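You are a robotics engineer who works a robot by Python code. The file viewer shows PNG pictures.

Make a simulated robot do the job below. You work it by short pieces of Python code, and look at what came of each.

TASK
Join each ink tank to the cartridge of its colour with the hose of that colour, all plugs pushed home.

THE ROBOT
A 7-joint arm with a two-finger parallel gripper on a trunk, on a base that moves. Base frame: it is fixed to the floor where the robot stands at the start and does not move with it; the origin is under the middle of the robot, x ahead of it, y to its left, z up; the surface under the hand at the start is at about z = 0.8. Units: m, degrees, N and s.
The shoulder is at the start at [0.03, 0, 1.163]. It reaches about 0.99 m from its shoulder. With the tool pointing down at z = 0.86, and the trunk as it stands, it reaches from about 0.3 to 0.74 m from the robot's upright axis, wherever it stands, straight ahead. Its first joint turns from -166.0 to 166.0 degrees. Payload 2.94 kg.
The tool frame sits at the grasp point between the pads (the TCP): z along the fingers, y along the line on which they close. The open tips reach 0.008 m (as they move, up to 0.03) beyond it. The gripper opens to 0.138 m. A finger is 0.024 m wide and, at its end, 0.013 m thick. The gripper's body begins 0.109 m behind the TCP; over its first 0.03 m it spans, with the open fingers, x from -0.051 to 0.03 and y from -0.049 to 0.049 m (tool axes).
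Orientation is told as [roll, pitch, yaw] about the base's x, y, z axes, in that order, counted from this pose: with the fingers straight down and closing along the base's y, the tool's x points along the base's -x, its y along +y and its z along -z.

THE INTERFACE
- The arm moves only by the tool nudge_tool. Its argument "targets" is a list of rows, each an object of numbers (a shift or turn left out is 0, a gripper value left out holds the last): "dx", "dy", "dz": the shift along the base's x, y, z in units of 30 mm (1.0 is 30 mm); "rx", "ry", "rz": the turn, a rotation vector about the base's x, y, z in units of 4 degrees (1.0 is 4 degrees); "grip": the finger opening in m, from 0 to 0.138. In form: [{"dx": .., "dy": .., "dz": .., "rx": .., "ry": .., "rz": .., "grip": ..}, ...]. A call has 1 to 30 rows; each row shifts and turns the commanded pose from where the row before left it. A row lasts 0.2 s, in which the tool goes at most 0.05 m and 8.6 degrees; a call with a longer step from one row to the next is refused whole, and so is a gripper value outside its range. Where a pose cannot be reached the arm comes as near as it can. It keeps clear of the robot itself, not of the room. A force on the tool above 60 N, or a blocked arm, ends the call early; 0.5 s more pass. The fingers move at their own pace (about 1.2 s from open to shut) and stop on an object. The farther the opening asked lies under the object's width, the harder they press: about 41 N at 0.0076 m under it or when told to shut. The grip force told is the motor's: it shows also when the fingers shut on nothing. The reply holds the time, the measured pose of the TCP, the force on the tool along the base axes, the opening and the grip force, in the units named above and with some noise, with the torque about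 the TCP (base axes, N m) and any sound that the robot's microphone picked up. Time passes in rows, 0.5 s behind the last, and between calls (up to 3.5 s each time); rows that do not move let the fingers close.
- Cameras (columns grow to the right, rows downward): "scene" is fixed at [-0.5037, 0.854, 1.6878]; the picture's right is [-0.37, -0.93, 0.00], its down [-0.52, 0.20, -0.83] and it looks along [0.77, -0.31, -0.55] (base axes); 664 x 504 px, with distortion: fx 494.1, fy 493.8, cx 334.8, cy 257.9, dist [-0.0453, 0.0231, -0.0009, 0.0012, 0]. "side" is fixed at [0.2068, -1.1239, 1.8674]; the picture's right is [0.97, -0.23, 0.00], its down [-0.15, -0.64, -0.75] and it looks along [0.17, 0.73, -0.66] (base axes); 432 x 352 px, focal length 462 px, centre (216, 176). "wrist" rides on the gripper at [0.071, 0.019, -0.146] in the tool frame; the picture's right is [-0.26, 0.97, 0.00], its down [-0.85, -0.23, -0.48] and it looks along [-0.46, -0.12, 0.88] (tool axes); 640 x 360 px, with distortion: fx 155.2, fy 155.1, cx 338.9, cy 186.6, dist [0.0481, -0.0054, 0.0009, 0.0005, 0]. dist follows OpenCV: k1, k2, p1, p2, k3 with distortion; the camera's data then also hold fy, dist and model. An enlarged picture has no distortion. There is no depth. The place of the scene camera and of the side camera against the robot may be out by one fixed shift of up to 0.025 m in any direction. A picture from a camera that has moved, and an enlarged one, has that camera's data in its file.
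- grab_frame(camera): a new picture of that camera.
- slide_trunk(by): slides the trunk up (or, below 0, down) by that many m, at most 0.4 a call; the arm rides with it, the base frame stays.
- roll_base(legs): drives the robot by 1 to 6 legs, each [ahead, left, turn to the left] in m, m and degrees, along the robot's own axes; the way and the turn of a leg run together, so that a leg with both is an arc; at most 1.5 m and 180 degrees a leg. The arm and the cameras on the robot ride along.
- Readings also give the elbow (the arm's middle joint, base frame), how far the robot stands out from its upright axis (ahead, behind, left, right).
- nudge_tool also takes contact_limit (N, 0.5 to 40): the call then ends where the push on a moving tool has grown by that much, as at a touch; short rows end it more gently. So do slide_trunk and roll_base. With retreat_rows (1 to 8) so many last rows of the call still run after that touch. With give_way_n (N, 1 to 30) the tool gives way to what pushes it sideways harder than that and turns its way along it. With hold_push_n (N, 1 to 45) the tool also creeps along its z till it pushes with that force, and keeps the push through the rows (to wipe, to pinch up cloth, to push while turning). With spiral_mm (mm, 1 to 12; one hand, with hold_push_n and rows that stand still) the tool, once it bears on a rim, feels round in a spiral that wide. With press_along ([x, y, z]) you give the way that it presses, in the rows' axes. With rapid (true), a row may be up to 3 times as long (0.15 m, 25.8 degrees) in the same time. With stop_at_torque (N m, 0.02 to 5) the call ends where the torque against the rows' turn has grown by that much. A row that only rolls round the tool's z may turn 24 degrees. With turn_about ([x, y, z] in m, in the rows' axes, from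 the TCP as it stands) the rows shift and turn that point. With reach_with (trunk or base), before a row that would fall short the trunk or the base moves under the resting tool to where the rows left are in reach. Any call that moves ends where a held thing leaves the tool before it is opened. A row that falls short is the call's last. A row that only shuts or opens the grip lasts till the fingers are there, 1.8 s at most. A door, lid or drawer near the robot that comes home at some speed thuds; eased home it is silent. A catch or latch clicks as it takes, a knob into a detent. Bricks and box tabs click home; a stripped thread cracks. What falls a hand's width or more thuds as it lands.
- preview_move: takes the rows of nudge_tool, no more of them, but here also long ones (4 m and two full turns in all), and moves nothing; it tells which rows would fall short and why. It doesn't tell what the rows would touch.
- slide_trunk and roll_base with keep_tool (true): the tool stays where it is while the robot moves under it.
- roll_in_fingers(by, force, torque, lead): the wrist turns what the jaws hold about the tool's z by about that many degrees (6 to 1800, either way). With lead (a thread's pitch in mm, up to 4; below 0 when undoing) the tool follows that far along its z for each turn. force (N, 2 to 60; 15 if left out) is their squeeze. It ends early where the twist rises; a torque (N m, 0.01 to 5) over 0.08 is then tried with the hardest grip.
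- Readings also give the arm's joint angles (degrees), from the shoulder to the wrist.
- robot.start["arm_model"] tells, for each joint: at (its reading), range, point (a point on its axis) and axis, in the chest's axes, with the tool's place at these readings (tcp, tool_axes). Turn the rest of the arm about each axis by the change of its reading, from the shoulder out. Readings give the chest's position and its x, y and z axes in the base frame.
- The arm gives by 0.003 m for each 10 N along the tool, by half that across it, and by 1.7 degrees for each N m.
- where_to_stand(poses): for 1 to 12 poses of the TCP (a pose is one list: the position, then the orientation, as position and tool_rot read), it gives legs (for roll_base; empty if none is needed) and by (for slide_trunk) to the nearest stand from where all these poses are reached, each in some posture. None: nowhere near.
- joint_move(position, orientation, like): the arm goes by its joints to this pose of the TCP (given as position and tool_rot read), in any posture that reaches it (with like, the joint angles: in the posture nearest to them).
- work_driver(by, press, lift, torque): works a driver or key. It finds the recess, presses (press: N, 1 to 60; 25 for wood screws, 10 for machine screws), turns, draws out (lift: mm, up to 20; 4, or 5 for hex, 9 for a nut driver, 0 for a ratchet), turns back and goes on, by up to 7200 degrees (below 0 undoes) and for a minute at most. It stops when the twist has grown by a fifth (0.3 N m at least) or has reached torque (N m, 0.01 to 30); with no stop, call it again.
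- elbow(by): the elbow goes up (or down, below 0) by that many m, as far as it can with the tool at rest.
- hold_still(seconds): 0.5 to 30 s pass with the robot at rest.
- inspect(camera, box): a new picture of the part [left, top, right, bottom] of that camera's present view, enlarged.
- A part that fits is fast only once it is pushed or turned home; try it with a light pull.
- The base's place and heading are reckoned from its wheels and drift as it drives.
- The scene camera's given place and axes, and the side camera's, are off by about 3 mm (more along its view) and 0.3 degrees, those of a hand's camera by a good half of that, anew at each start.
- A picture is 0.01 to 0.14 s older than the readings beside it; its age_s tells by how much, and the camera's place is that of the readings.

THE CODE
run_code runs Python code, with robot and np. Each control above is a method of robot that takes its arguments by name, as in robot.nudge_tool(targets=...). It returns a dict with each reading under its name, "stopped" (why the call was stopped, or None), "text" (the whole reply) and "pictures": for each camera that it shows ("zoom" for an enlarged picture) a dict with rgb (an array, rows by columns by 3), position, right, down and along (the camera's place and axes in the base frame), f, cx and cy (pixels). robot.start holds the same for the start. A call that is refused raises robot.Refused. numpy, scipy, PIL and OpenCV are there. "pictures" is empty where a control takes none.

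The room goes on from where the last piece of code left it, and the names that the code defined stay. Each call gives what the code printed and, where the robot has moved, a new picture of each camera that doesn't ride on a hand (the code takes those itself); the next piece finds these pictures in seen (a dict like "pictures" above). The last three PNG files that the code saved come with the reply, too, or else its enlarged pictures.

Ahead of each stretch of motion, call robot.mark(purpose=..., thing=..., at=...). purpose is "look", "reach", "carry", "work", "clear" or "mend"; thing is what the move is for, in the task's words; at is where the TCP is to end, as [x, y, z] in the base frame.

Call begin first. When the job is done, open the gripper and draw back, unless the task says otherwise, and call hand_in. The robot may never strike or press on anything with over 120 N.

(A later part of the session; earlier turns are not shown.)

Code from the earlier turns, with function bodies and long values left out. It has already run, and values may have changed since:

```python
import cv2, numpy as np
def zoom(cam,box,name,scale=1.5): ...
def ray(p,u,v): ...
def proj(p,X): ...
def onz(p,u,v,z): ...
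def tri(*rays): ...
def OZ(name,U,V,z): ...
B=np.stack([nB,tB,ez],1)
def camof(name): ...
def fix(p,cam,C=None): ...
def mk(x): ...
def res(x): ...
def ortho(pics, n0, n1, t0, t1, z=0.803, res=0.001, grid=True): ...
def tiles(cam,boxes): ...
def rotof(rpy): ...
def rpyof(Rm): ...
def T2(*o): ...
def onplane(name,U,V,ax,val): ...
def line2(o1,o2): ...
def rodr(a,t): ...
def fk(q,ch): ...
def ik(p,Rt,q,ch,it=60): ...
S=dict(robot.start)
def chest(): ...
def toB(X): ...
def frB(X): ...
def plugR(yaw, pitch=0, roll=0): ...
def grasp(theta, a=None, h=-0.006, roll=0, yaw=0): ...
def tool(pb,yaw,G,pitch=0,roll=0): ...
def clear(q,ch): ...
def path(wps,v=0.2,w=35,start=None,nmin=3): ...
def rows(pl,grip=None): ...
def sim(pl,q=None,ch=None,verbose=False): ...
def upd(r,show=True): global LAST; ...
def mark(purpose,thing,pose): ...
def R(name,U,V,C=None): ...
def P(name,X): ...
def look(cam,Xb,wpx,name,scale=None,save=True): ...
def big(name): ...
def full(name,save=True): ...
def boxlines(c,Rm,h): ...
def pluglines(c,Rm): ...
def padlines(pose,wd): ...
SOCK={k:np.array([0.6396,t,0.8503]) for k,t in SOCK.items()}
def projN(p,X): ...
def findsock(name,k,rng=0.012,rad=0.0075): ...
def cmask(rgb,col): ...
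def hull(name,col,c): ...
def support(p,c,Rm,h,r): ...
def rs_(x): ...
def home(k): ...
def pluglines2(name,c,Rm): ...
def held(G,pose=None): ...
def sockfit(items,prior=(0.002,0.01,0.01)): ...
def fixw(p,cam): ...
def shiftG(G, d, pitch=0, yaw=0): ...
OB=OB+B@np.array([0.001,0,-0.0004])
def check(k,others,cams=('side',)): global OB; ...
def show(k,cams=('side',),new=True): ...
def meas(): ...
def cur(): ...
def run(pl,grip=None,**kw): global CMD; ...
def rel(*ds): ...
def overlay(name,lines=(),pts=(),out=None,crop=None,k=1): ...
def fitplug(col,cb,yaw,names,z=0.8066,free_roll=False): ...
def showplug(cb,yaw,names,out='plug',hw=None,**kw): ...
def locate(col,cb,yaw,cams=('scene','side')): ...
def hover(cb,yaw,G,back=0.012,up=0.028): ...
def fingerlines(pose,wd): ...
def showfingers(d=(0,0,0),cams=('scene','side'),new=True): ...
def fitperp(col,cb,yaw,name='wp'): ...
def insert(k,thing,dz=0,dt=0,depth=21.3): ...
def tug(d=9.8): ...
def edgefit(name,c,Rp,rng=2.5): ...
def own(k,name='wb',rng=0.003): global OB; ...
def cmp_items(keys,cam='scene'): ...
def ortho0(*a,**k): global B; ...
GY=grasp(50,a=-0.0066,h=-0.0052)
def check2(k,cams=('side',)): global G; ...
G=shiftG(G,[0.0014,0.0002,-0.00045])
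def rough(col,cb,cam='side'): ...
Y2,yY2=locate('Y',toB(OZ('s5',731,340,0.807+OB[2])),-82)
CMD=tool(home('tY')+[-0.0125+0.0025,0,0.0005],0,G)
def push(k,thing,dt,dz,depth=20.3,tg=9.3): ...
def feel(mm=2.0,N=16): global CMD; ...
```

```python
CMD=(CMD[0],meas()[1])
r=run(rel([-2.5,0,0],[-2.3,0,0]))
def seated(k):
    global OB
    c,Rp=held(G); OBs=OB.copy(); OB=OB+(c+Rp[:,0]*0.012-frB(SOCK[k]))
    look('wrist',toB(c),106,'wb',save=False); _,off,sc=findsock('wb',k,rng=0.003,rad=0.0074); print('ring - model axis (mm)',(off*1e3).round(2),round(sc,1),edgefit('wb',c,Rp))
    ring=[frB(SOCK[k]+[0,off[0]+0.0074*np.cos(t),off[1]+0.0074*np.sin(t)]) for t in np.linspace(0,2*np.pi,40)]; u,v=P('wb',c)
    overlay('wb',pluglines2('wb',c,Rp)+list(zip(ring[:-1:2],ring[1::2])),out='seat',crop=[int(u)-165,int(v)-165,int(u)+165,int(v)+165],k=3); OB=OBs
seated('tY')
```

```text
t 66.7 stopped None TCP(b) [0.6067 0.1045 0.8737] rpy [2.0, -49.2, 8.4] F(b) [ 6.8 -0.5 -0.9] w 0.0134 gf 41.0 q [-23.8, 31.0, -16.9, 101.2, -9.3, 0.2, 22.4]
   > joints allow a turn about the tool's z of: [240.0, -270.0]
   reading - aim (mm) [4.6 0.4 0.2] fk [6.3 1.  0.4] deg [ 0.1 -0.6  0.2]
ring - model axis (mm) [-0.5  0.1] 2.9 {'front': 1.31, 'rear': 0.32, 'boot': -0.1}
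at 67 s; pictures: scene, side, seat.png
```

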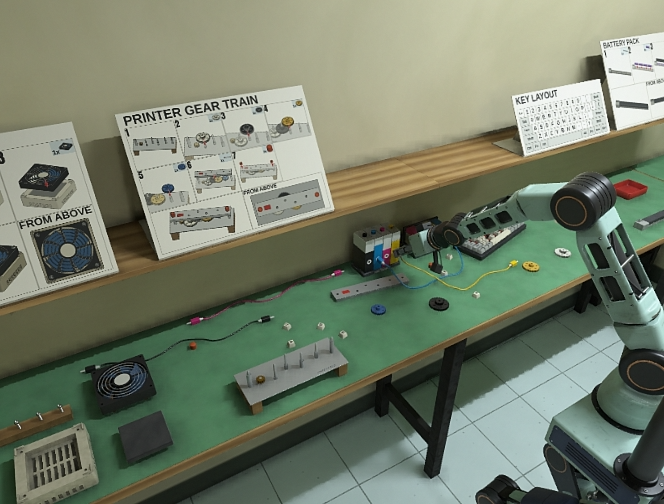

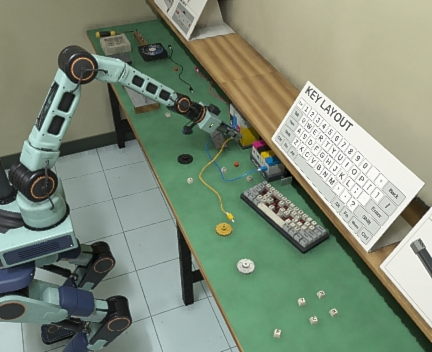

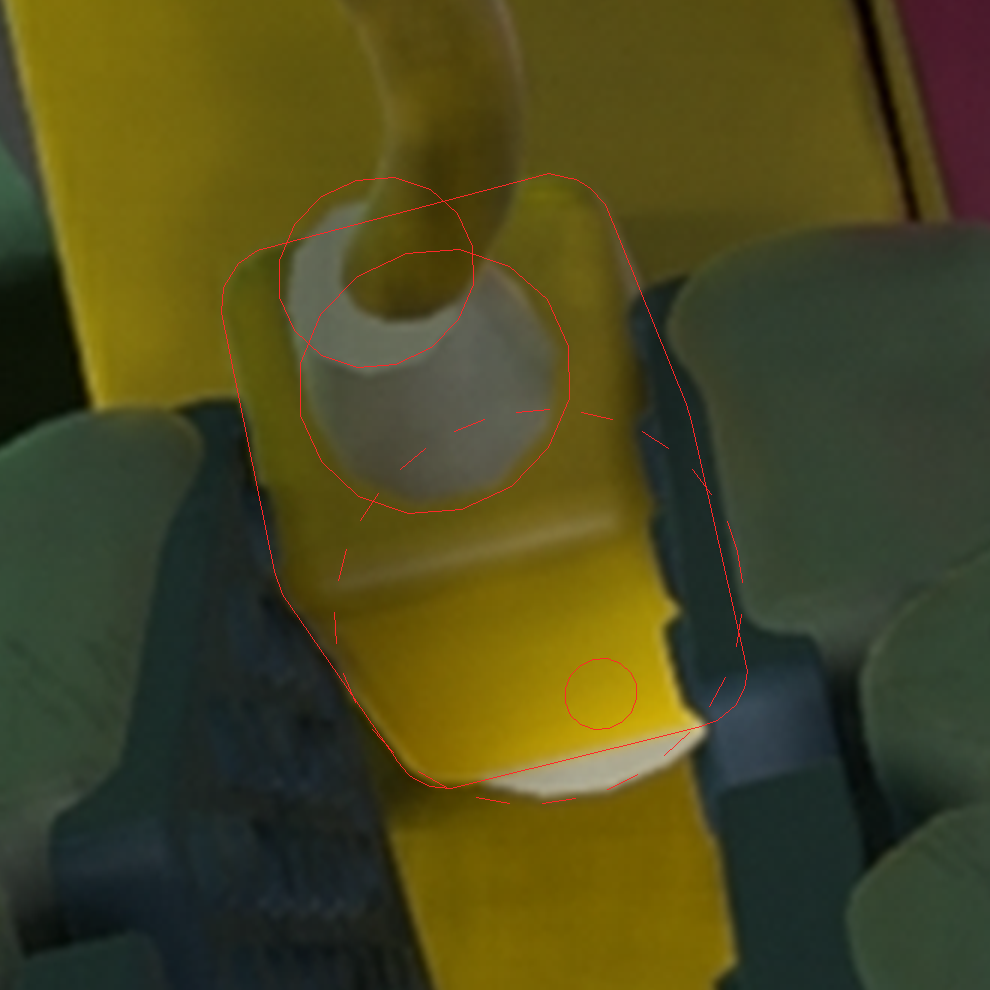

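```python
OB=OB+B@np.array([0.0005,0.0005,0.0003])
Y2,yY2=locate('Y',Y2,yY2)
G0=grasp(46,a=-0.0075,h=-0.0052)
h=home('tY')
wp=[tool(h+[-0.022,0,0.028],0,GY),tool([0.565,0.02,0.905],-22,G0),tool([0.47,-0.16,0.875],-68,G0),hover(Y2,yY2,G0,up=0.024,back=0.01)]
pl=path(wp,v=0.22,w=40); q=sim(pl)
txt=robot.preview_move(targets=rows(pl))['text']; print(txt)
if txt.startswith('every'):
    mark('clear','yellow hose plug',wp[0])
    upd(robot.nudge_tool(targets=[{'grip':0.027}]))
    mark('reach','second plug of yellow hose',tool(Y2,yY2,G0))
    run(pl)
    look('wrist',Y2,106,'wp',save=False); look('side',Y2,72,'dp',scale=2,save=False)
    cw,yw=fitperp('Y',Y2,yY2)
    showplug(cw,yw,['wp','dp'])
```

```text
plug [ 0.4489 -0.2227  0.8068] yaw -84.6 res 0.51
rows 14 err 0.0 q [-44.  56. -69.  98.   9.  43.  73.] limit gap [104.  62.  75.  40. 155.  72.  99.] {'shelf': (0.053, 'conn', 4), 'table': (0.048, 'knuckle', 14), 'tanks': (0.033, 'knuckle', 0), 'kbd': (0.054, 'knuckle', 14)}
every row is in reach
t 67.9 stopped None TCP(b) [0.6053 0.1032 0.8741] rpy [1.9, -49.1, 8.4] F(b) [-0.3 -0.4 -0.2] w 0.027 gf 0.1 q [-23.7, 30.9, -16.7, 101.2, -9.3, 0.5, 22.3]
   > mean force: [0.4, -0.08, -0.48]
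   > joints allow a turn about the tool's z of: [240.0, -260.0]
t 71.9 stopped None TCP(b) [ 0.4487 -0.1927  0.8552] rpy [-0.3, -46.2, -75.2] F(b) [0.3 0.4 0.8] w 0.027 gf 0.0 q [-43.9, 55.7, -68.5, 96.9, 7.5, 43.3, 73.9]
   > joints allow a turn about the tool's z of: [140.0, -290.0]
   reading - aim (mm) [2.6 0.1 0.8] fk [ 1.4  0.1 -0.2] deg [-0.2  0.2  0.1]
shift mm [ 0.2  0.6 -1.1] yaw -0.6 dil -0.08 res 0.07
at 72 s; pictures: scene, side, plug.png
```

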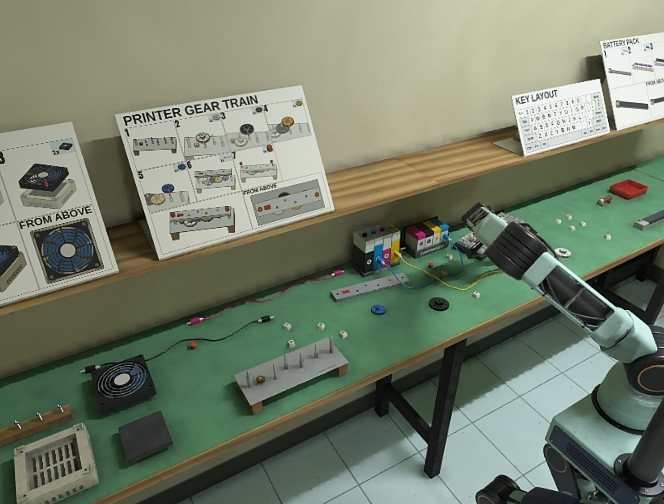

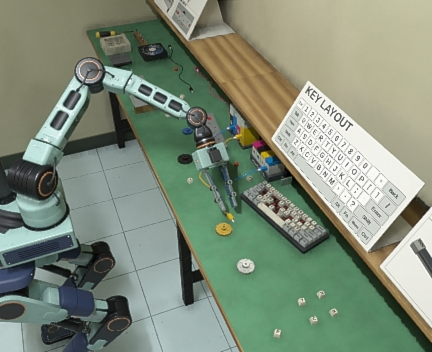

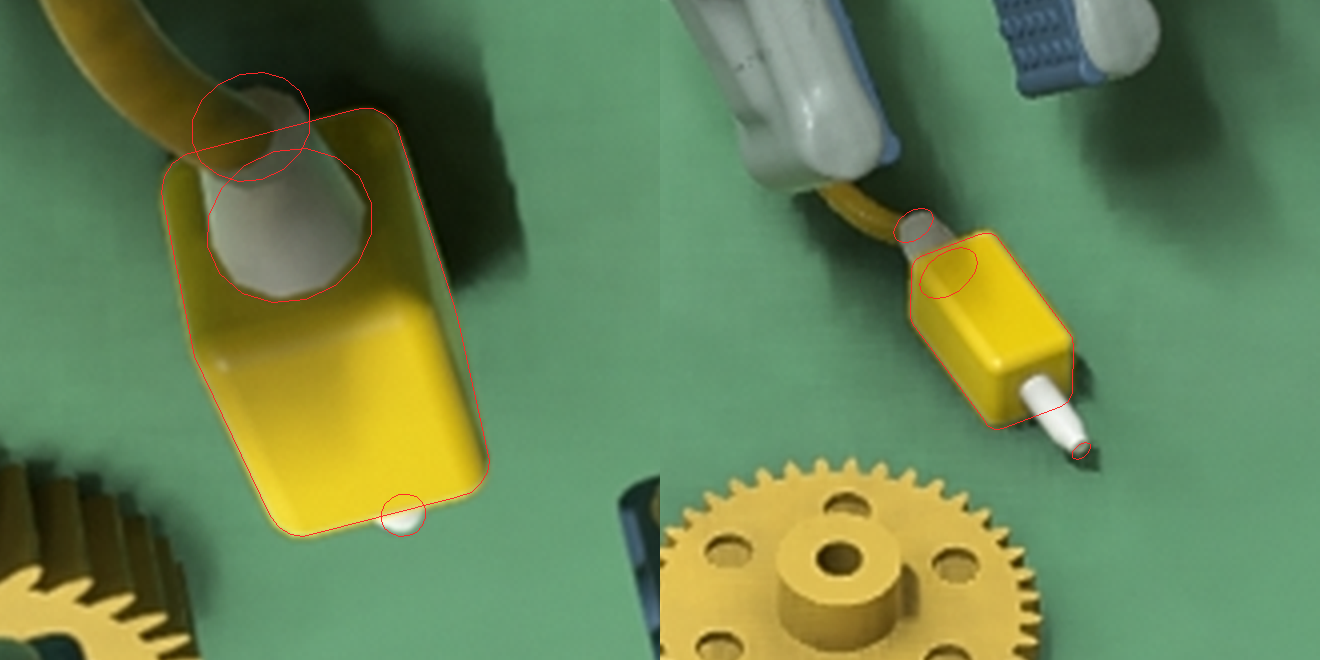

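```python
G=G0
r=run(path([tool(cw,yw,G)],v=0.06))
upd(robot.nudge_tool(targets=[{'grip':0.0}]))
c,Rp=held(G); look('wrist',toB(c),106,'wb',save=False); e=edgefit('wb',c,Rp); print(e)
h=home('cY')
if 0.0125<S['width']<0.0142:
    mark('carry','second plug of yellow hose to yellow cartridge',tool(h,0,G))
    pl=path([tool([0.47,-0.21,0.875],-72,G),tool([0.54,-0.135,0.93],-32,G),tool([0.583,-0.075,0.897],-4,G),tool(h+[-0.031,0,0.003],0,G),tool(h+[-0.024,0,0],0,G),tool(h+[-0.0165,0,0],0,G)],v=0.13,w=35); q=sim(pl)
    run(pl)
    check2('cY')
    look('scene',[0.52,0.03,0.82],150,'s5')
```

```text
t 73.1 stopped None TCP(b) [ 0.4488 -0.201   0.8297] rpy [-0.3, -46.1, -75.7] F(b) [-0.1 -0.3 -0.9] w 0.027 gf 0.0 q [-41.9, 58.1, -66.6, 96.9, 8.6, 41.0, 74.8]
   > joints allow a turn about the tool's z of: [130.0, -290.0]
   reading - aim (mm) [1.4 1.1 0.3] fk [ 2.2  0.9 -0.4] deg [-0.1  0.2  0.2]
t 73.9 stopped None TCP(b) [ 0.4489 -0.201   0.8297] rpy [-0.3, -46.1, -75.7] F(b) [ 0.4 -0.3  0.6] w 0.0132 gf 40.7 q [-41.9, 58.1, -66.6, 96.9, 8.6, 41.0, 74.8]
   > mean force: [-0.07, -0.11, 0.26]
   > joints allow a turn about the tool's z of: [130.0, -290.0]
{'front': 0.8, 'rear': 0.65, 'boot': 0.68}
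rows 17 err 0.0 q [ 17.  28.  12. 103.  12.   4. -21.] limit gap [116.  60.  78.  40. 151.  74.  97.] {'shelf': (0.05, 'conn', 12), 'table': (0.023, 'knuckle', 0), 'cart': (0.043, 'knuckle', 17), 'kbd': (0.046, 'knuckle', 0)}
t 77.7 stopped None TCP(b) [ 0.5927 -0.0623  0.8732] rpy [-0.4, -46.1, 9.4] F(b) [ 0.5  0.1 -0.7] w 0.0132 gf 40.6 q [17.1, 28.6, 11.9, 102.4, 9.7, 3.8, -18.4]
   > joints allow a turn about the tool's z of: [250.0, -230.0]
   reading - aim (mm) [ 1.6  0.9 -0.7] fk [ 2.4  1.  -1.6] deg [-0.3 -0.1 -0. ]
own ring [-0.1 -0.1] 3.0
{'front': 0.71, 'rear': 0.83, 'boot': 0.53}
tip - socket (mm) [-4.   0.1  0.1] axis [ 1.  0. -0.]
at 78 s; pictures: scene, side, chk.png, s5.png
```

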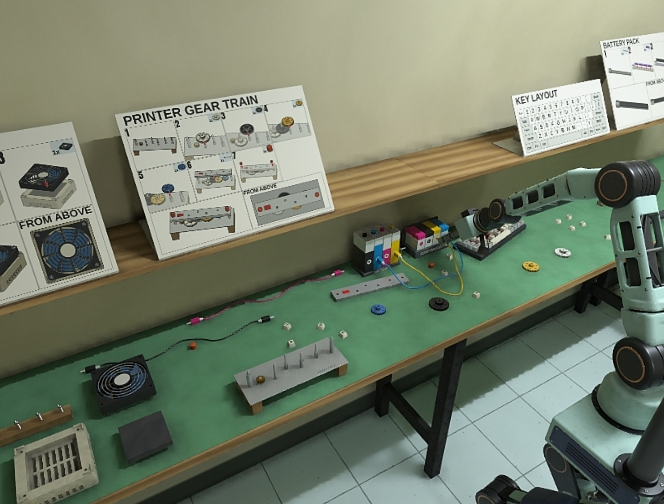

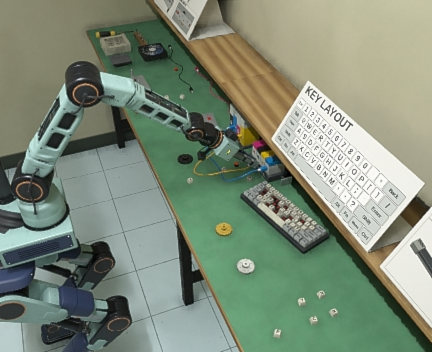

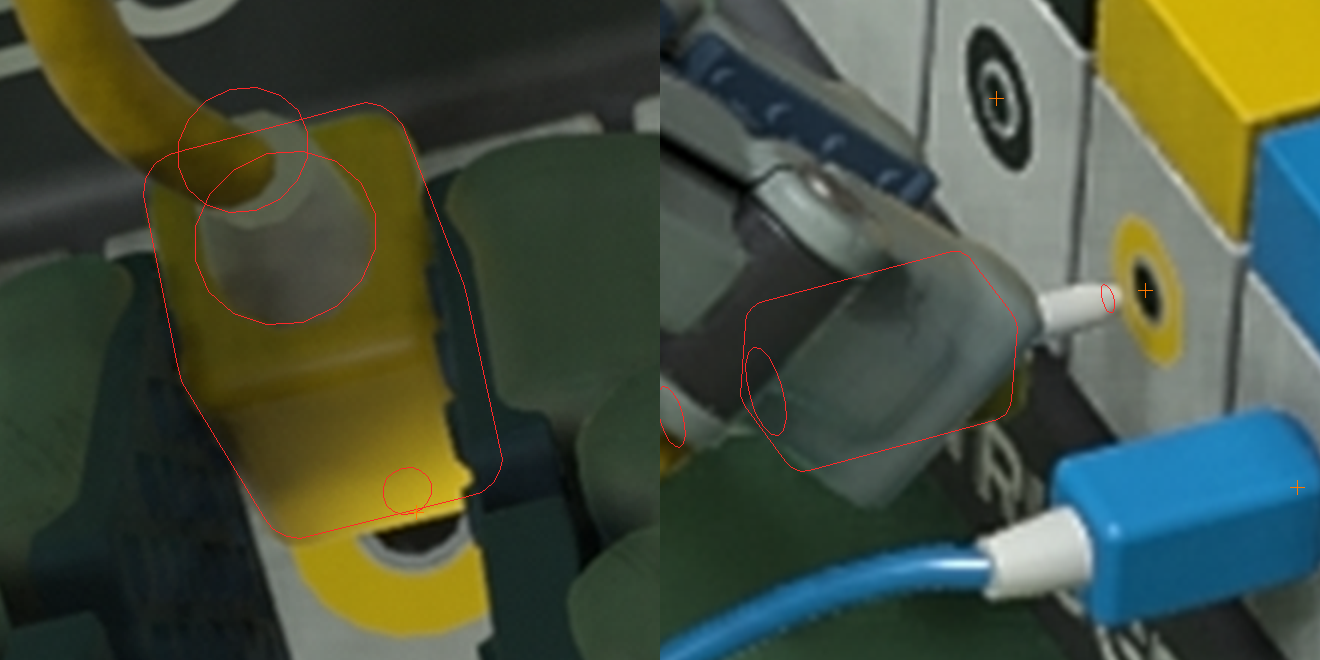

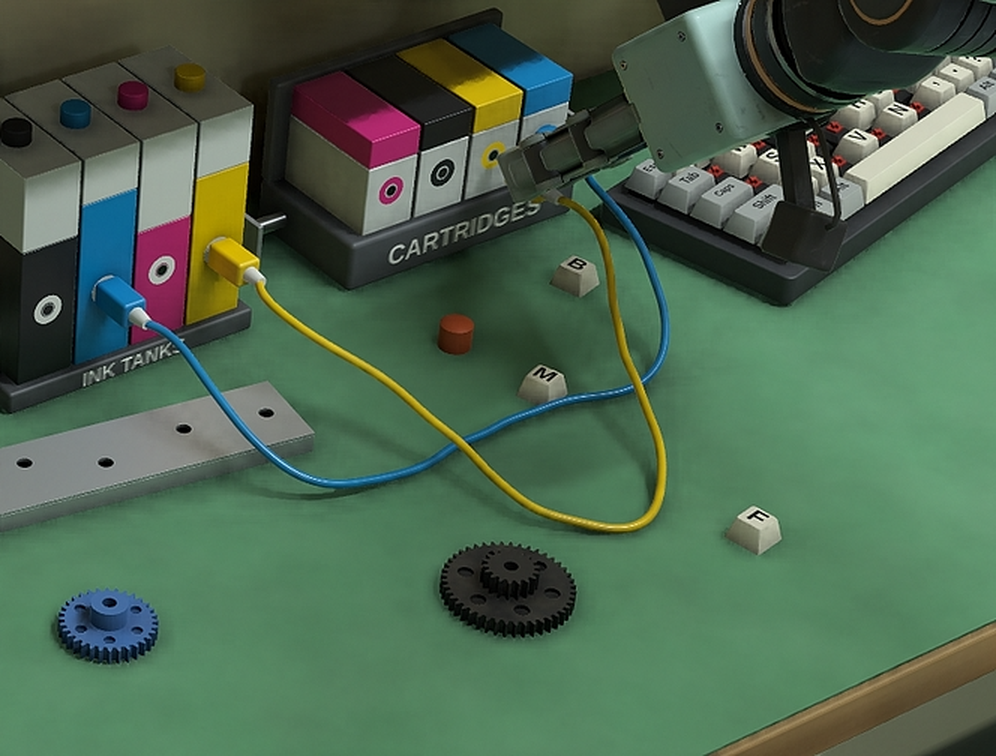

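```python
G=shiftG(G,[0,0,0.0006]); OB=OB+B@np.array([-0.0015,0,0.00055])
def push(k,thing,dt,dz,depth=20.3,tg=9.3):
    global CMD
    c,Rp=held(G); e=(toB(c+Rp[:,0]*0.0245)-SOCK[k])*1e3
    mark('work',thing,tool(home(k),0,G))
    a=4.5-e[0]; n=int(np.ceil((a-0.8)/2.2))
    r=run(rel([0.8,dt,dz],*[[(a-0.8)/n,0,0]]*n),contact_limit=12)
    F=-(B.T@np.array(S['force']))[0]
    if r['stopped'] or F>5.0:
        print('resists',F); r=feel(); CMD=(CMD[0],meas()[1])
        if 'snap' in r['text']: run(rel([-2.2,0,0],[-2.0,0,0]))
        return r
    r=run(rel(*[[(depth-4.5)/5,0,0]]*5),contact_limit=22); print(S['torque'])
    if 'snap' in r['text'] and not r['stopped']: tug(tg)
    return r
r=push('cY','yellow hose plug into yellow cartridge',0,0)
show('cY',('side','scene'))
```

```text
t 78.9 stopped None TCP(b) [ 0.5985 -0.062   0.8718] rpy [-0.2, -46.0, 9.3] F(b) [-0.   1.2 -1.7] w 0.0132 gf 41.3 q [16.6, 29.3, 11.4, 101.1, 9.6, 4.6, -18.3]
   > joints allow a turn about the tool's z of: [250.0, -230.0]
   reading - aim (mm) [-1.1  1.1 -1.6] fk [ 0.4  1.  -2.1] deg [-0.1 -0.   0. ]
t 80.1 stopped None TCP(b) [ 0.61   -0.0624  0.8727] rpy [-0.2, -45.4, 9.4] F(b) [-14.6   0.2   2.7] w 0.0132 gf 41.0 q [15.0, 30.9, 9.8, 97.9, 9.4, 6.7, -17.6]
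   > joints allow a turn about the tool's z of: [240.0, -230.0]
   > heard: snap
   reading - aim (mm) [-5.4  0.7 -0.7] fk [-4.2  1.6 -1. ] deg [-0.1  0.6  0.1]
[-0.05, 0.24, 0.09]
t 81.0 stopped None TCP(b) [ 0.6096 -0.0625  0.8723] rpy [-0.2, -46.1, 9.4] F(b) [ 5.7  1.3 -3. ] w 0.0132 gf 40.9 q [15.9, 30.4, 10.8, 99.1, 9.4, 5.2, -18.0]
   > joints allow a turn about the tool's z of: [250.0, -230.0]
   reading - aim (mm) [ 3.6  0.6 -1.1] fk [ 4.4  0.7 -1.8] deg [-0.1 -0.1  0.1]
tip - socket (mm) [11.    0.1   0.15] axis [ 1.  0. -0.]
at 81 s; pictures: scene, side, chk.png
```

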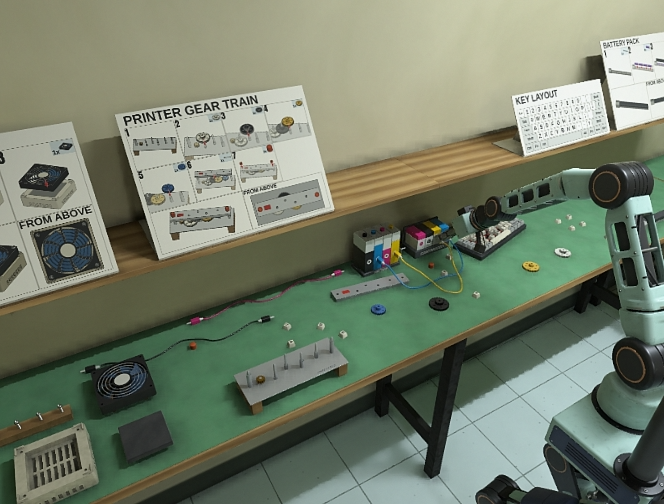

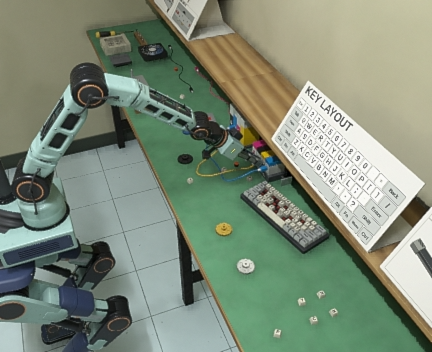

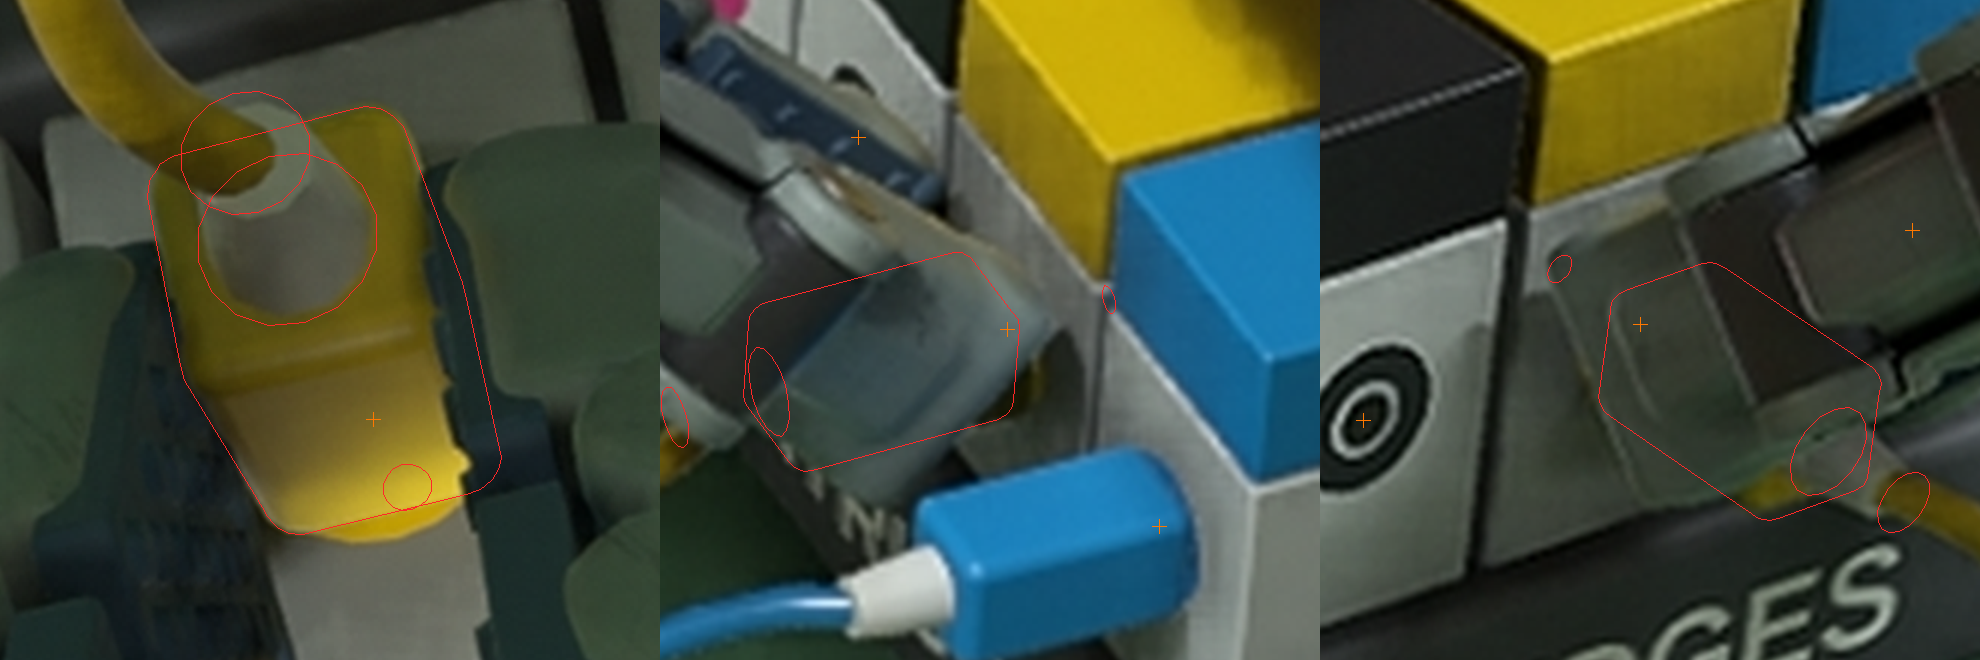

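```python
M1,yM1=locate('M',np.array([0.692,0.279,0.8066]),-90,('scene',))
look('scene',[0.72,0.35,0.81],110,'s6')
GM=grasp(52,a=-0.0062,h=-0.0038,roll=6,yaw=4)
p_,R_=tool(M1,yM1,GM); print('tool z in bench',B.T@R_[:,2])
GMn=grasp(52,a=-0.0062,h=-0.0038)
def tractrix(pl,G,b0):
    b=np.array(b0,float); out=[]
    for pose in pl:
        c,Rp=held(G,pose); hb=toB(c-Rp[:,0]*0.035); X=np.sqrt(max(0.372**2-(hb[2]-0.807)**2,0.01)); d=hb[:2]-b; L=np.linalg.norm(d)
        if L>X: b=b+d/L*(L-X)
        out.append(b.round(3).tolist())
    return out
h=home('cY')
for base,dz in [((-0.02,0.47),0.0),((-0.02,0.47),-0.07),((0.0,0.45),-0.07)]:
    print('-----',base,dz)
    out=[tool(h+[-0.022,0,0.028],0,G),tool([0.54,-0.10,0.90-dz*0.7],-20,GMn),tool([0.47,-0.15,0.90-dz],-42,GMn,-8)]
    pl=path(out,v=0.2,w=40); q=sim(pl)
    ch=chest(); cb=toB(ch[0]); d=B@np.array([base[0]-cb[0],base[1]-cb[1],dz]); ch2=(ch[0]+d,ch[1]); st=(pl[-1][0]+d,pl[-1][1])
    print({b:v for b,v in clear(q,ch2).items() if v[0]<0.08})
    pl=path([tool([0.65,0.295,0.85],-72,GM,-5),hover(M1,yM1,GM,up=0.02,back=0.006),tool(M1,yM1,GM)],start=st); q=sim(pl,q,ch2)
    h2=home('cM')
    pl=path([tool([0.675,0.285,0.86],-84,GMn,-10),tool([0.56,0.29,0.945],-62,GMn,-20),tool([0.43,0.27,1.04],-45,GMn,-18),tool([0.385,0.20,1.05],-38,GMn,-15),tool([0.46,0.06,0.99],-25,GMn,-8),tool([0.57,0.002,0.89],-3,GMn),tool(h2-[0.025,0,0],0,GMn),tool(h2,0,GMn)],start=pl[-1]); q=sim(pl,q,ch2)
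    print(tractrix(pl,GMn,[0.695,0.708])[::2])
    pl=path([tool(h2+[-0.022,0,0.028],0,GMn),tool([0.56,0.12,0.90],25,GMn),tool([0.53,0.31,0.86],68,GMn),hover([0.53,0.37,0.807],80,GMn,up=0.02),tool([0.53,0.37,0.807],80,GMn)],start=pl[-1]); q=sim(pl,q,ch2)
    h2=home('tM')
    pl=path([tool([0.535,0.35,0.87],65,GMn,-4),tool([0.56,0.22,0.93],25,GMn,-4),tool([0.585,0.145,0.89],2,GMn),tool(h2-[0.025,0,0],0,GMn),tool(h2,0,GMn)],start=pl[-1]); q=sim(pl,q,ch2)
    K1=np.array([0.607,0.56,0.8066])
    pl=path([tool(h2+[-0.022,0,0.028],0,GMn),tool([0.57,0.28,0.90],-30,GMn,-4),tool([0.59,0.52,0.86],-80,GMn,-5),hover(K1,-93,GMn,up=0.02),tool(K1,-93,GMn)],start=pl[-1]); q=sim(pl,q,ch2)
    pl=path([tool([0.65,0.55,0.87],-84,GMn,-13),tool([0.675,0.48,0.92],-78,GMn,-24),tool([0.67,0.33,0.93],-74,GMn,-24),tool([0.56,0.29,0.96],-62,GMn,-24)],start=pl[-1]); q=sim(pl,q,ch2)
```

```text
plug [0.6912 0.2817 0.8066] yaw -90.6 res 0.27
tool z in bench [ 0.1114 -0.7828 -0.6123]
----- (-0.02, 0.47) 0.0
rows 9 err 0.0 q [-68.  40. -81. 128.  36.  -3.  13.] limit gap [ 96.  78.  66.  19. 128. 108. 154.] {'shelf': (0.053, 'conn', 2), 'cart': (0.028, 'knuckle', 0), 'kbd': (0.049, 'knuckle', 0)}
{'feed': (0.023, 'cam')}
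rows 10 err 0.0 q [-33.  88. -92.  60.  44.  66.  72.] limit gap [ 96.  30.  54.  19. 116.  48. 100.] {'shelf': (0.017, 'wrist', 8), 'wall': (0.01, 'body', 9), 'table': (0.019, 'knuckle', 10), 'card2': (0.034, 'wrist', 8), 'feed': (0.011, 'elbow', 10)}
rows 25 err 0.3483 q [-110.  -50. -147.   73. -149.  -31.  102.] limit gap [18. 29.  0.  0. 15. 45. 70.] {'shelf': (0.019, 'wrist', 5), 'wall': (0.009, 'body', 1), 'table': (0.019, 'knuckle', 0), 'cart': (0.029, 'knuckle', 25), 'card2': (0.037, 'wrist', 5), 'feed': (0.005, 'elbow', 3)}
[[0.695, 0.689], [0.695, 0.689], [0.694, 0.681], [0.687, 0.657], [0.667, 0.616], [0.629, 0.561], [0.572, 0.493], [0.527, 0.434], [0.513, 0.408], [0.508, 0.391], [0.506, 0.376], [0.507, 0.365], [0.507, 0.363]]
rows 16 err 0.0 q [-119.  -55. -137.   81. -164.  -72.   66.] limit gap [45. 29.  0. 63.  0. 39. 69.] {'shelf': (0.022, 'wrist', 14), 'table': (0.023, 'knuckle', 16), 'cart': (0.029, 'knuckle', 0)}
rows 16 err 0.0 q [-110.  -38. -141.   99. -130.  -15.   89.] limit gap [45. 29.  6. 43.  0. 43. 83.] {'shelf': (0.039, 'wrist', 2), 'table': (0.023, 'knuckle', 0), 'tanks': (0.029, 'knuckle', 16)}
rows 18 err 0.2306 q [-164.  -75. -114.   56.  -95.  115.  141.] limit gap [ 0.  9.  6. 18. 34.  0. 31.] {'shelf': (0.001, 'wrist', 13), 'wall': (0.014, 'wrist', 17), 'table': (0.001, 'knuckle', 18), 'tanks': (0.029, 'knuckle', 0), 'card2': (0.018, 'wrist', 13), 'feed': (0.034, 'cam', 8)}
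rows 14 err 0.2583 q [-134.  -51. -103.  117. -120.  110.  126.] limit gap [ 0.  9. 29. 30. 39.  0. 31.] {'shelf': (0.015, 'wrist', 11), 'wall': (0.014, 'wrist', 1), 'table': (0.001, 'knuckle', 0), 'card2': (0.032, 'wrist', 11), 'feed': (0.052, 'cam', 14)}
----- (-0.02, 0.47) -0.07
rows 9 err 0.0 q [-76.  37. -92. 123.   3.   7.  41.] limit gap [ 88.  81.  55.  24. 154. 107. 131.] {'shelf': (0.049, 'conn', 3), 'cart': (0.028, 'knuckle', 0), 'kbd': (0.049, 'knuckle', 0)}
{'feed': (0.023, 'cam')}
rows 10 err 0.0 q [-32.  73. -77.  57.  21.  65.  78.] limit gap [ 88.  45.  55.  24. 143.  48.  94.] {'shelf': (0.016, 'wrist', 8), 'wall': (0.01, 'body', 9), 'table': (0.019, 'knuckle', 10), 'card2': (0.033, 'wrist', 8), 'feed': (0.021, 'cam', 1)}
rows 25 err 0.0509 q [-108.  -47. -142.   69.   20.   37.  -65.] limit gap [44. 37.  0. 11. 82. 45. 88.] {'shelf': (0.015, 'wrist', 5), 'wall': (0.009, 'body', 1), 'table': (0.019, 'knuckle', 0), 'cart': (0.029, 'knuckle', 25), 'card2': (0.033, 'wrist', 5), 'feed': (0.017, 'elbow', 2)}
[[0.695, 0.689], [0.695, 0.689], [0.694, 0.681], [0.687, 0.657], [0.667, 0.616], [0.629, 0.561], [0.572, 0.493], [0.527, 0.434], [0.513, 0.408], [0.508, 0.391], [0.506, 0.376], [0.507, 0.365], [0.507, 0.363]]
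rows 16 err 0.0 q [-113.  -54. -124.   79.    9.   76. -103.] limit gap [ 51.  30.   5.  67. 141.  34.  69.] {'shelf': (0.023, 'wrist', 14), 'table': (0.023, 'knuckle', 16), 'cart': (0.029, 'knuckle', 0)}
rows 16 err 0.0 q [-107.  -33. -136.   95.   29.   20.  -67.] limit gap [ 51.  30.  11.  47. 129.  39.  69.] {'shelf': (0.041, 'wrist', 2), 'table': (0.023, 'knuckle', 0), 'tanks': (0.029, 'knuckle', 16)}
rows 18 err 0.2432 q [-164.  -67. -117.   54.   89. -115.  -44.] limit gap [ 0. 17.  0. 24. 64.  0. 91.] {'shelf': (-0.0, 'wrist', 13), 'wall': (0.019, 'wrist', 17), 'table': (-0.001, 'knuckle', 18), 'tanks': (0.029, 'knuckle', 0), 'card2': (0.017, 'wrist', 13), 'feed': (0.034, 'cam', 8)}
rows 14 err 0.2678 q [-130.  -45.  -97.  114.   65. -107.  -62.] limit gap [  0.  17.  28.  33.  75.   0. 100.] {'shelf': (0.014, 'wrist', 11), 'wall': (0.019, 'wrist', 0), 'table': (-0.001, 'knuckle', 0), 'card2': (0.031, 'wrist', 11), 'feed': (0.052, 'cam', 14)}
----- (0.0, 0.45) -0.07
rows 9 err 0.0 q [-76.  37. -92. 123.   3.   7.  41.] limit gap [ 88.  81.  55.  24. 154. 107. 131.] {'shelf': (0.049, 'conn', 3), 'cart': (0.028, 'knuckle', 0), 'kbd': (0.049, 'knuckle', 0)}
{'shelf': (0.07, 'conn'), 'feed': (0.028, 'cam')}
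rows 10 err 0.0 q [-37.  72. -79.  64.  21.  64.  78.] limit gap [ 88.  46.  55.  24. 143.  50.  94.] {'shelf': (0.016, 'wrist', 8), 'wall': (0.01, 'body', 9), 'table': (0.019, 'knuckle', 10), 'card2': (0.033, 'wrist', 8), 'feed': (0.028, 'cam', 0)}
rows 25 err 0.0638 q [-102.  -45. -135.   78.   17.   33.  -64.] limit gap [42. 39.  0.  9. 77. 47. 84.] {'shelf': (0.015, 'wrist', 5), 'wall': (0.009, 'body', 1), 'table': (0.019, 'knuckle', 0), 'cart': (0.029, 'knuckle', 25), 'card2': (0.033, 'wrist', 5), 'feed': (0.022, 'elbow', 2)}
[[0.695, 0.689], [0.695, 0.689], [0.694, 0.681], [0.687, 0.657], [0.667, 0.616], [0.629, 0.561], [0.572, 0.493], [0.527, 0.434], [0.513, 0.408], [0.508, 0.391], [0.506, 0.376], [0.507, 0.365], [0.507, 0.363]]
rows 16 err 0.0 q [-108.  -54. -117.   86.    6.   72. -101.] limit gap [ 56.  30.  12.  61. 144.  39.  71.] {'shelf': (0.024, 'wrist', 14), 'table': (0.023, 'knuckle', 16), 'cart': (0.029, 'knuckle', 0)}
rows 16 err 0.0 q [-100.  -31. -128.  102.   27.   17.  -65.] limit gap [ 56.  30.  19.  41. 132.  43.  71.] {'shelf': (0.041, 'wrist', 2), 'table': (0.023, 'knuckle', 0), 'tanks': (0.029, 'knuckle', 16)}
rows 18 err 0.0 q [ -42.   65.  -36.   39.  164. -103.  -69.] limit gap [64. 52. 19. 20.  0.  9. 91.] {'shelf': (-0.002, 'wrist', 13), 'table': (0.022, 'knuckle', 18), 'tanks': (0.029, 'knuckle', 0), 'card2': (0.015, 'wrist', 13), 'feed': (0.034, 'cam', 8)}
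rows 14 err 0.0 q [-73.  30. -73. 117. 112. -45. -59.] limit gap [91. 48. 74. 25.  0.  9. 90.] {'shelf': (0.014, 'wrist', 11), 'wall': (0.03, 'knuckle', 6), 'table': (0.022, 'knuckle', 0), 'card2': (0.031, 'wrist', 11), 'feed': (0.024, 'elbow', 3)}
at 81 s; pictures: plug.png, s6.png
```

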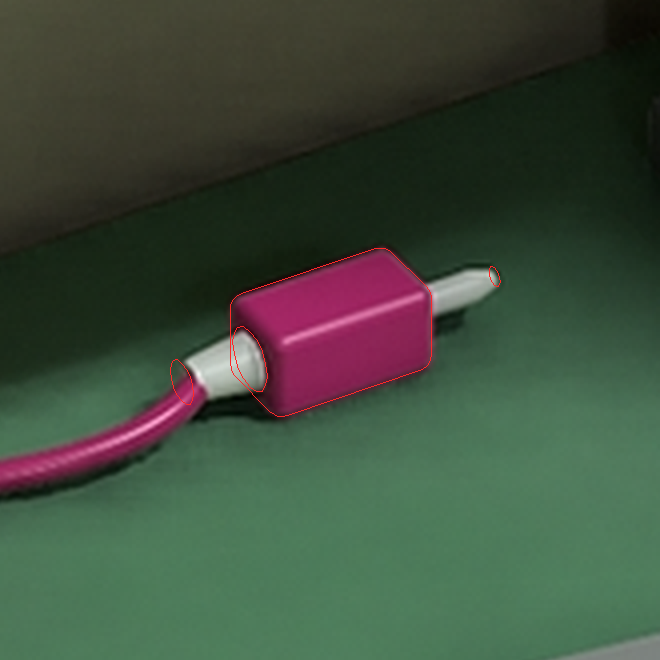

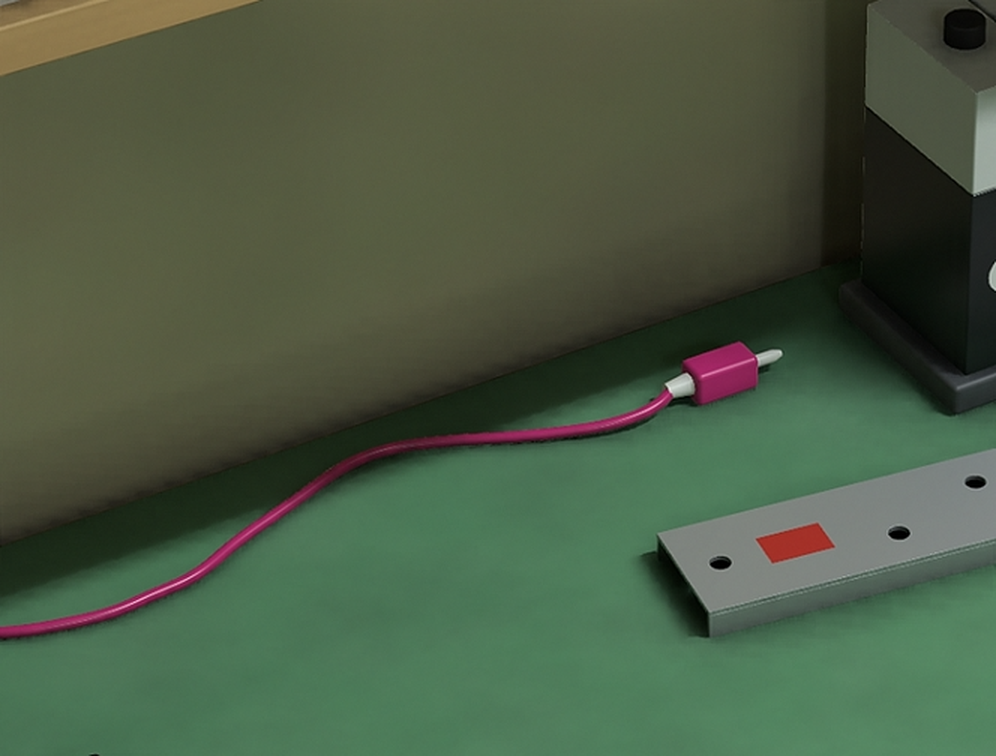

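```python
TH=54
GM=grasp(TH,a=-0.0058,h=-0.0038,roll=6,yaw=4); GMn=grasp(TH,a=-0.0058,h=-0.0038); G2=grasp(50,a=-0.0066,h=-0.0052)
K1=np.array([0.607,0.56,0.8066])
def whole(base,dz):
    h=home('cY')
    out=[tool(h+[-0.022,0,0.028],0,G),tool([0.54,-0.066,0.89-dz*0.6],0,G),tool([0.575-(base[0]+0.116),-0.07,0.89-dz],0,G)]
    pl=path(out,v=0.2,w=40); q=sim(pl)
    ch=chest(); cb=toB(ch[0]); d=B@np.array([base[0]-cb[0],base[1]-cb[1],dz]); ch2=(ch[0]+d,ch[1]); st=(pl[-1][0]+d,pl[-1][1])
    print({b:v for b,v in clear(q,ch2).items() if v[0]<0.08})
    pl=path([tool([0.62,0.33,0.865],-40,GMn,2),tool([0.665,0.295,0.845],-74,GM,-5),tool(M1+[-0.004,0.006,0.02],yM1,GM,-3),tool(M1,yM1,GM)],start=st); q=sim(pl,q,ch2)
    h2=home('cM')
    pl=path([tool([0.678,0.287,0.86],-85,GMn,-12),tool([0.58,0.30,0.95],-78,GMn,-28),tool([0.46,0.28,0.99],-72,GMn,-25),tool([0.42,0.19,1.02],-62,GMn,-14),tool([0.475,0.06,0.985],-36,GMn,-4),tool([0.57,0.002,0.89],-3,GMn),tool(h2-[0.025,0,0],0,GMn),tool(h2,0,GMn)],start=pl[-1]); q=sim(pl,q,ch2)
    print(tractrix(pl,GMn,[0.695,0.708])[::2])
    pl=path([tool(h2+[-0.022,0,0.028],0,GMn),tool([0.575,0.12,0.89],22,G2),tool([0.54,0.32,0.85],65,G2),hover([0.53,0.37,0.807],80,G2,up=0.02),tool([0.53,0.37,0.807],80,G2)],start=pl[-1]); q=sim(pl,q,ch2)
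    h2=home('tM')
    pl=path([tool([0.535,0.35,0.87],62,G2,-2),tool([0.565,0.22,0.92],25,G2),tool([0.585,0.145,0.89],2,G2),tool(h2-[0.025,0,0],0,G2),tool(h2,0,G2)],start=pl[-1]); q=sim(pl,q,ch2)
    pl=path([tool(h2+[-0.022,0,0.028],0,G2),tool([0.595,0.30,0.885],-8,G2),tool([0.60,0.50,0.865],-45,GMn),tool(K1+[0,0.006,0.02],-92,GMn,-3),tool(K1,-92,GMn)],start=pl[-1]); q=sim(pl,q,ch2)
    h2=home('cK')
    pl=path([tool([0.65,0.55,0.87],-84,GMn,-14),tool([0.675,0.48,0.92],-80,GMn,-25),tool([0.67,0.34,0.935],-78,GMn,-28),tool([0.58,0.29,0.95],-76,GMn,-28),tool([0.46,0.27,0.99],-72,GMn,-25),tool([0.42,0.18,1.02],-62,GMn,-14),tool([0.475,0.04,0.985],-36,GMn,-4),tool([0.57,-0.03,0.89],-3,GMn),tool(h2-[0.025,0,0],0,GMn),tool(h2,0,GMn)],start=pl[-1]); q=sim(pl,q,ch2)
for base,dz in [((0.0,0.49),-0.10),((0.0,0.50),-0.15),((-0.02,0.5),-0.10)]:
    print('-----',base,dz); whole(base,dz)
print('wall',[toB(OZ('s6',u,v,0.8+OB[2])) for u,v in((0,545),(820,267))])
```

```text
----- (0.0, 0.49) -0.1
rows 8 err 0.0 q [ 36.  -5.  21. 120.  32.  22. -38.] limit gap [128.  79. 124.  27. 132.  93. 134.] {'shelf': (0.046, 'conn', 3), 'cart': (0.028, 'knuckle', 0), 'kbd': (0.049, 'knuckle', 0)}
{'shelf': (0.066, 'conn'), 'feed': (0.059, 'cam')}
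rows 16 err 0.0 q [ 13.  51.  32.  63. -79.  86. 117.] limit gap [115.  67. 106.  27.  79.  27.  53.] {'shelf': (0.014, 'wrist', 9), 'wall': (0.01, 'body', 16), 'table': (0.018, 'knuckle', 16), 'card2': (0.03, 'wrist', 9), 'feed': (0.032, 'cam', 5)}
rows 25 err 0.0 q [ -94.  -57. -113.   67.  -16.   39.  -45.] limit gap [70. 27. 34. 20. 72. 20. 46.] {'shelf': (0.023, 'fore', 3), 'wall': (0.009, 'body', 1), 'table': (0.018, 'knuckle', 0), 'cart': (0.03, 'knuckle', 25), 'card2': (0.04, 'fore', 4), 'feed': (0.037, 'cam', 9)}
[[0.695, 0.689], [0.695, 0.689], [0.694, 0.685], [0.69, 0.667], [0.675, 0.636], [0.639, 0.581], [0.59, 0.509], [0.555, 0.45], [0.539, 0.41], [0.533, 0.387], [0.531, 0.373], [0.53, 0.366], [0.53, 0.366]]
rows 16 err 0.0 q [-103.  -67.  -96.   78.  -17.   82.  -84.] limit gap [ 61.  17.  34.  65. 147.  30.  88.] {'shelf': (0.025, 'wrist', 14), 'table': (0.022, 'knuckle', 16), 'cart': (0.03, 'knuckle', 0)}
rows 15 err 0.0 q [ -93.  -41. -114.   92.  -12.   27.  -34.] limit gap [ 61.  17.  33.  51. 147.  33.  88.] {'shelf': (0.041, 'wrist', 1), 'table': (0.022, 'knuckle', 0), 'tanks': (0.028, 'knuckle', 15)}
rows 21 err 0.0 q [-52.  78. -90.  48.  26.  99.  87.] limit gap [ 71.  40.  33.  26. 138.  14.  85.] {'shelf': (0.011, 'wrist', 17), 'table': (0.021, 'knuckle', 21), 'tanks': (0.028, 'knuckle', 0), 'card2': (0.028, 'wrist', 17), 'feed': (-0.003, 'elbow', 20)}
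rows 30 err 0.0002 q [-109.  -50. -147.   58.   25.   46.  -69.] limit gap [ 55.  34.   0.  21. 123.  16.  85.] {'shelf': (0.042, 'wrist', 11), 'wall': (0.029, 'knuckle', 6), 'table': (0.021, 'knuckle', 0), 'cart': (0.03, 'knuckle', 30), 'card2': (0.059, 'wrist', 11), 'feed': (-0.025, 'elbow', 4)}
----- (0.0, 0.5) -0.15
rows 9 err 0.0 q [ 29.  -7.  15. 114.  24.  30. -30.] limit gap [135.  77. 130.  33. 140.  85. 142.] {'shelf': (0.042, 'conn', 3), 'cart': (0.028, 'knuckle', 0), 'kbd': (0.049, 'knuckle', 0)}
{'shelf': (0.066, 'conn'), 'feed': (0.058, 'cam')}
rows 16 err 0.0 q [ 12.  48.  29.  59. -75.  87. 110.] limit gap [122.  70. 110.  33.  84.  27.  60.] {'shelf': (0.015, 'wrist', 9), 'wall': (0.01, 'body', 16), 'table': (0.018, 'knuckle', 16), 'card2': (0.031, 'wrist', 9), 'feed': (0.032, 'cam', 5)}
rows 25 err 0.0 q [ -98.  -53. -119.   59.   -7.   46.  -49.] limit gap [66. 31. 28. 27. 74. 21. 54.] {'shelf': (0.033, 'wrist', 7), 'wall': (0.009, 'body', 1), 'table': (0.018, 'knuckle', 0), 'cart': (0.03, 'knuckle', 25), 'card2': (0.05, 'wrist', 7), 'feed': (0.037, 'cam', 9)}
[[0.695, 0.689], [0.695, 0.689], [0.694, 0.685], [0.69, 0.667], [0.675, 0.636], [0.639, 0.581], [0.59, 0.509], [0.555, 0.45], [0.539, 0.41], [0.533, 0.387], [0.531, 0.373], [0.53, 0.366], [0.53, 0.366]]
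rows 16 err 0.0 q [-105.  -60. -101.   72.   -8.   86.  -87.] limit gap [ 59.  24.  28.  57. 156.  25.  85.] {'shelf': (0.024, 'wrist', 14), 'table': (0.022, 'knuckle', 16), 'cart': (0.03, 'knuckle', 0)}
rows 15 err 0.0 q [ -95.  -36. -118.   85.   -2.   34.  -39.] limit gap [ 59.  24.  29.  57. 156.  29.  85.] {'shelf': (0.039, 'wrist', 2), 'table': (0.022, 'knuckle', 0), 'tanks': (0.028, 'knuckle', 15)}
rows 21 err 0.0 q [-33.  53. -16.  45. -37. 105. 110.] limit gap [ 69.  48.  29.  31. 104.   7.  62.] {'shelf': (0.006, 'wrist', 16), 'table': (0.021, 'knuckle', 21), 'tanks': (0.028, 'knuckle', 0), 'card2': (0.024, 'wrist', 16), 'feed': (0.024, 'cam', 11)}
rows 30 err 0.0 q [-100.  -76.  -74.   48.  -63.   64.  -32.] limit gap [64.  8. 73. 27. 77.  9. 54.] {'shelf': (0.038, 'wrist', 12), 'wall': (0.029, 'knuckle', 6), 'table': (0.021, 'knuckle', 0), 'cart': (0.03, 'knuckle', 30), 'card2': (0.055, 'wrist', 12), 'feed': (0.007, 'elbow', 4)}
----- (-0.02, 0.5) -0.1
rows 8 err 0.0 q [ 34.  -2.  22. 117.  27.  21. -33.] limit gap [130.  82. 125.  30. 137.  94. 139.] {'shelf': (0.047, 'conn', 3), 'cart': (0.028, 'knuckle', 0), 'kbd': (0.049, 'knuckle', 0)}
{'shelf': (0.066, 'conn'), 'feed': (0.058, 'cam')}
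rows 16 err 0.0 q [  3.  52.  11.  55. -65.  79. 110.] limit gap [129.  66. 123.  30.  87.  34.  57.] {'shelf': (0.014, 'wrist', 9), 'wall': (0.01, 'body', 16), 'table': (0.018, 'knuckle', 16), 'card2': (0.03, 'wrist', 9), 'feed': (0.032, 'cam', 5)}
rows 25 err 0.0 q [ -98.  -62. -108.   60.  -26.   43.  -41.] limit gap [66. 22. 39. 23. 79. 29. 48.] {'shelf': (0.027, 'fore', 4), 'wall': (0.009, 'body', 1), 'table': (0.018, 'knuckle', 0), 'cart': (0.03, 'knuckle', 25), 'card2': (0.044, 'fore', 4), 'feed': (0.037, 'cam', 9)}
[[0.695, 0.689], [0.695, 0.689], [0.694, 0.685], [0.69, 0.667], [0.675, 0.636], [0.639, 0.581], [0.59, 0.509], [0.555, 0.45], [0.539, 0.41], [0.533, 0.387], [0.531, 0.373], [0.53, 0.366], [0.53, 0.366]]
rows 16 err 0.0 q [-107.  -72.  -92.   72.  -23.   85.  -81.] limit gap [ 57.  12.  39.  58. 138.  26.  91.] {'shelf': (0.026, 'wrist', 14), 'table': (0.022, 'knuckle', 16), 'cart': (0.03, 'knuckle', 0)}
rows 15 err 0.0 q [ -95.  -46. -112.   87.  -23.   29.  -26.] limit gap [ 57.  12.  35.  56. 141.  30.  91.] {'shelf': (0.041, 'wrist', 1), 'table': (0.022, 'knuckle', 0), 'tanks': (0.028, 'knuckle', 15)}
rows 21 err 0.2215 q [-164.  -64. -119.   56.  -91.  115.  132.] limit gap [ 0. 20. 16. 29. 65.  0. 40.] {'shelf': (0.008, 'wrist', 16), 'wall': (0.027, 'wrist', 20), 'table': (-0.0, 'knuckle', 21), 'tanks': (0.028, 'knuckle', 0), 'card2': (0.025, 'wrist', 16), 'feed': (0.024, 'cam', 11)}
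rows 30 err 0.2429 q [-102.  -84.  -68.   50.  -74.   63.  -30.] limit gap [ 0.  0. 27. 23. 36.  0. 40.] {'shelf': (0.038, 'wrist', 12), 'wall': (0.024, 'body', 5), 'table': (-0.0, 'knuckle', 0), 'cart': (0.03, 'knuckle', 30), 'card2': (0.055, 'wrist', 12), 'feed': (0.035, 'cam', 14)}
wall [array([0.7362, 0.5273, 0.8   ]), array([0.7366, 0.213 , 0.8   ])]
at 81 s; pictures: none, as the robot has not moved
```

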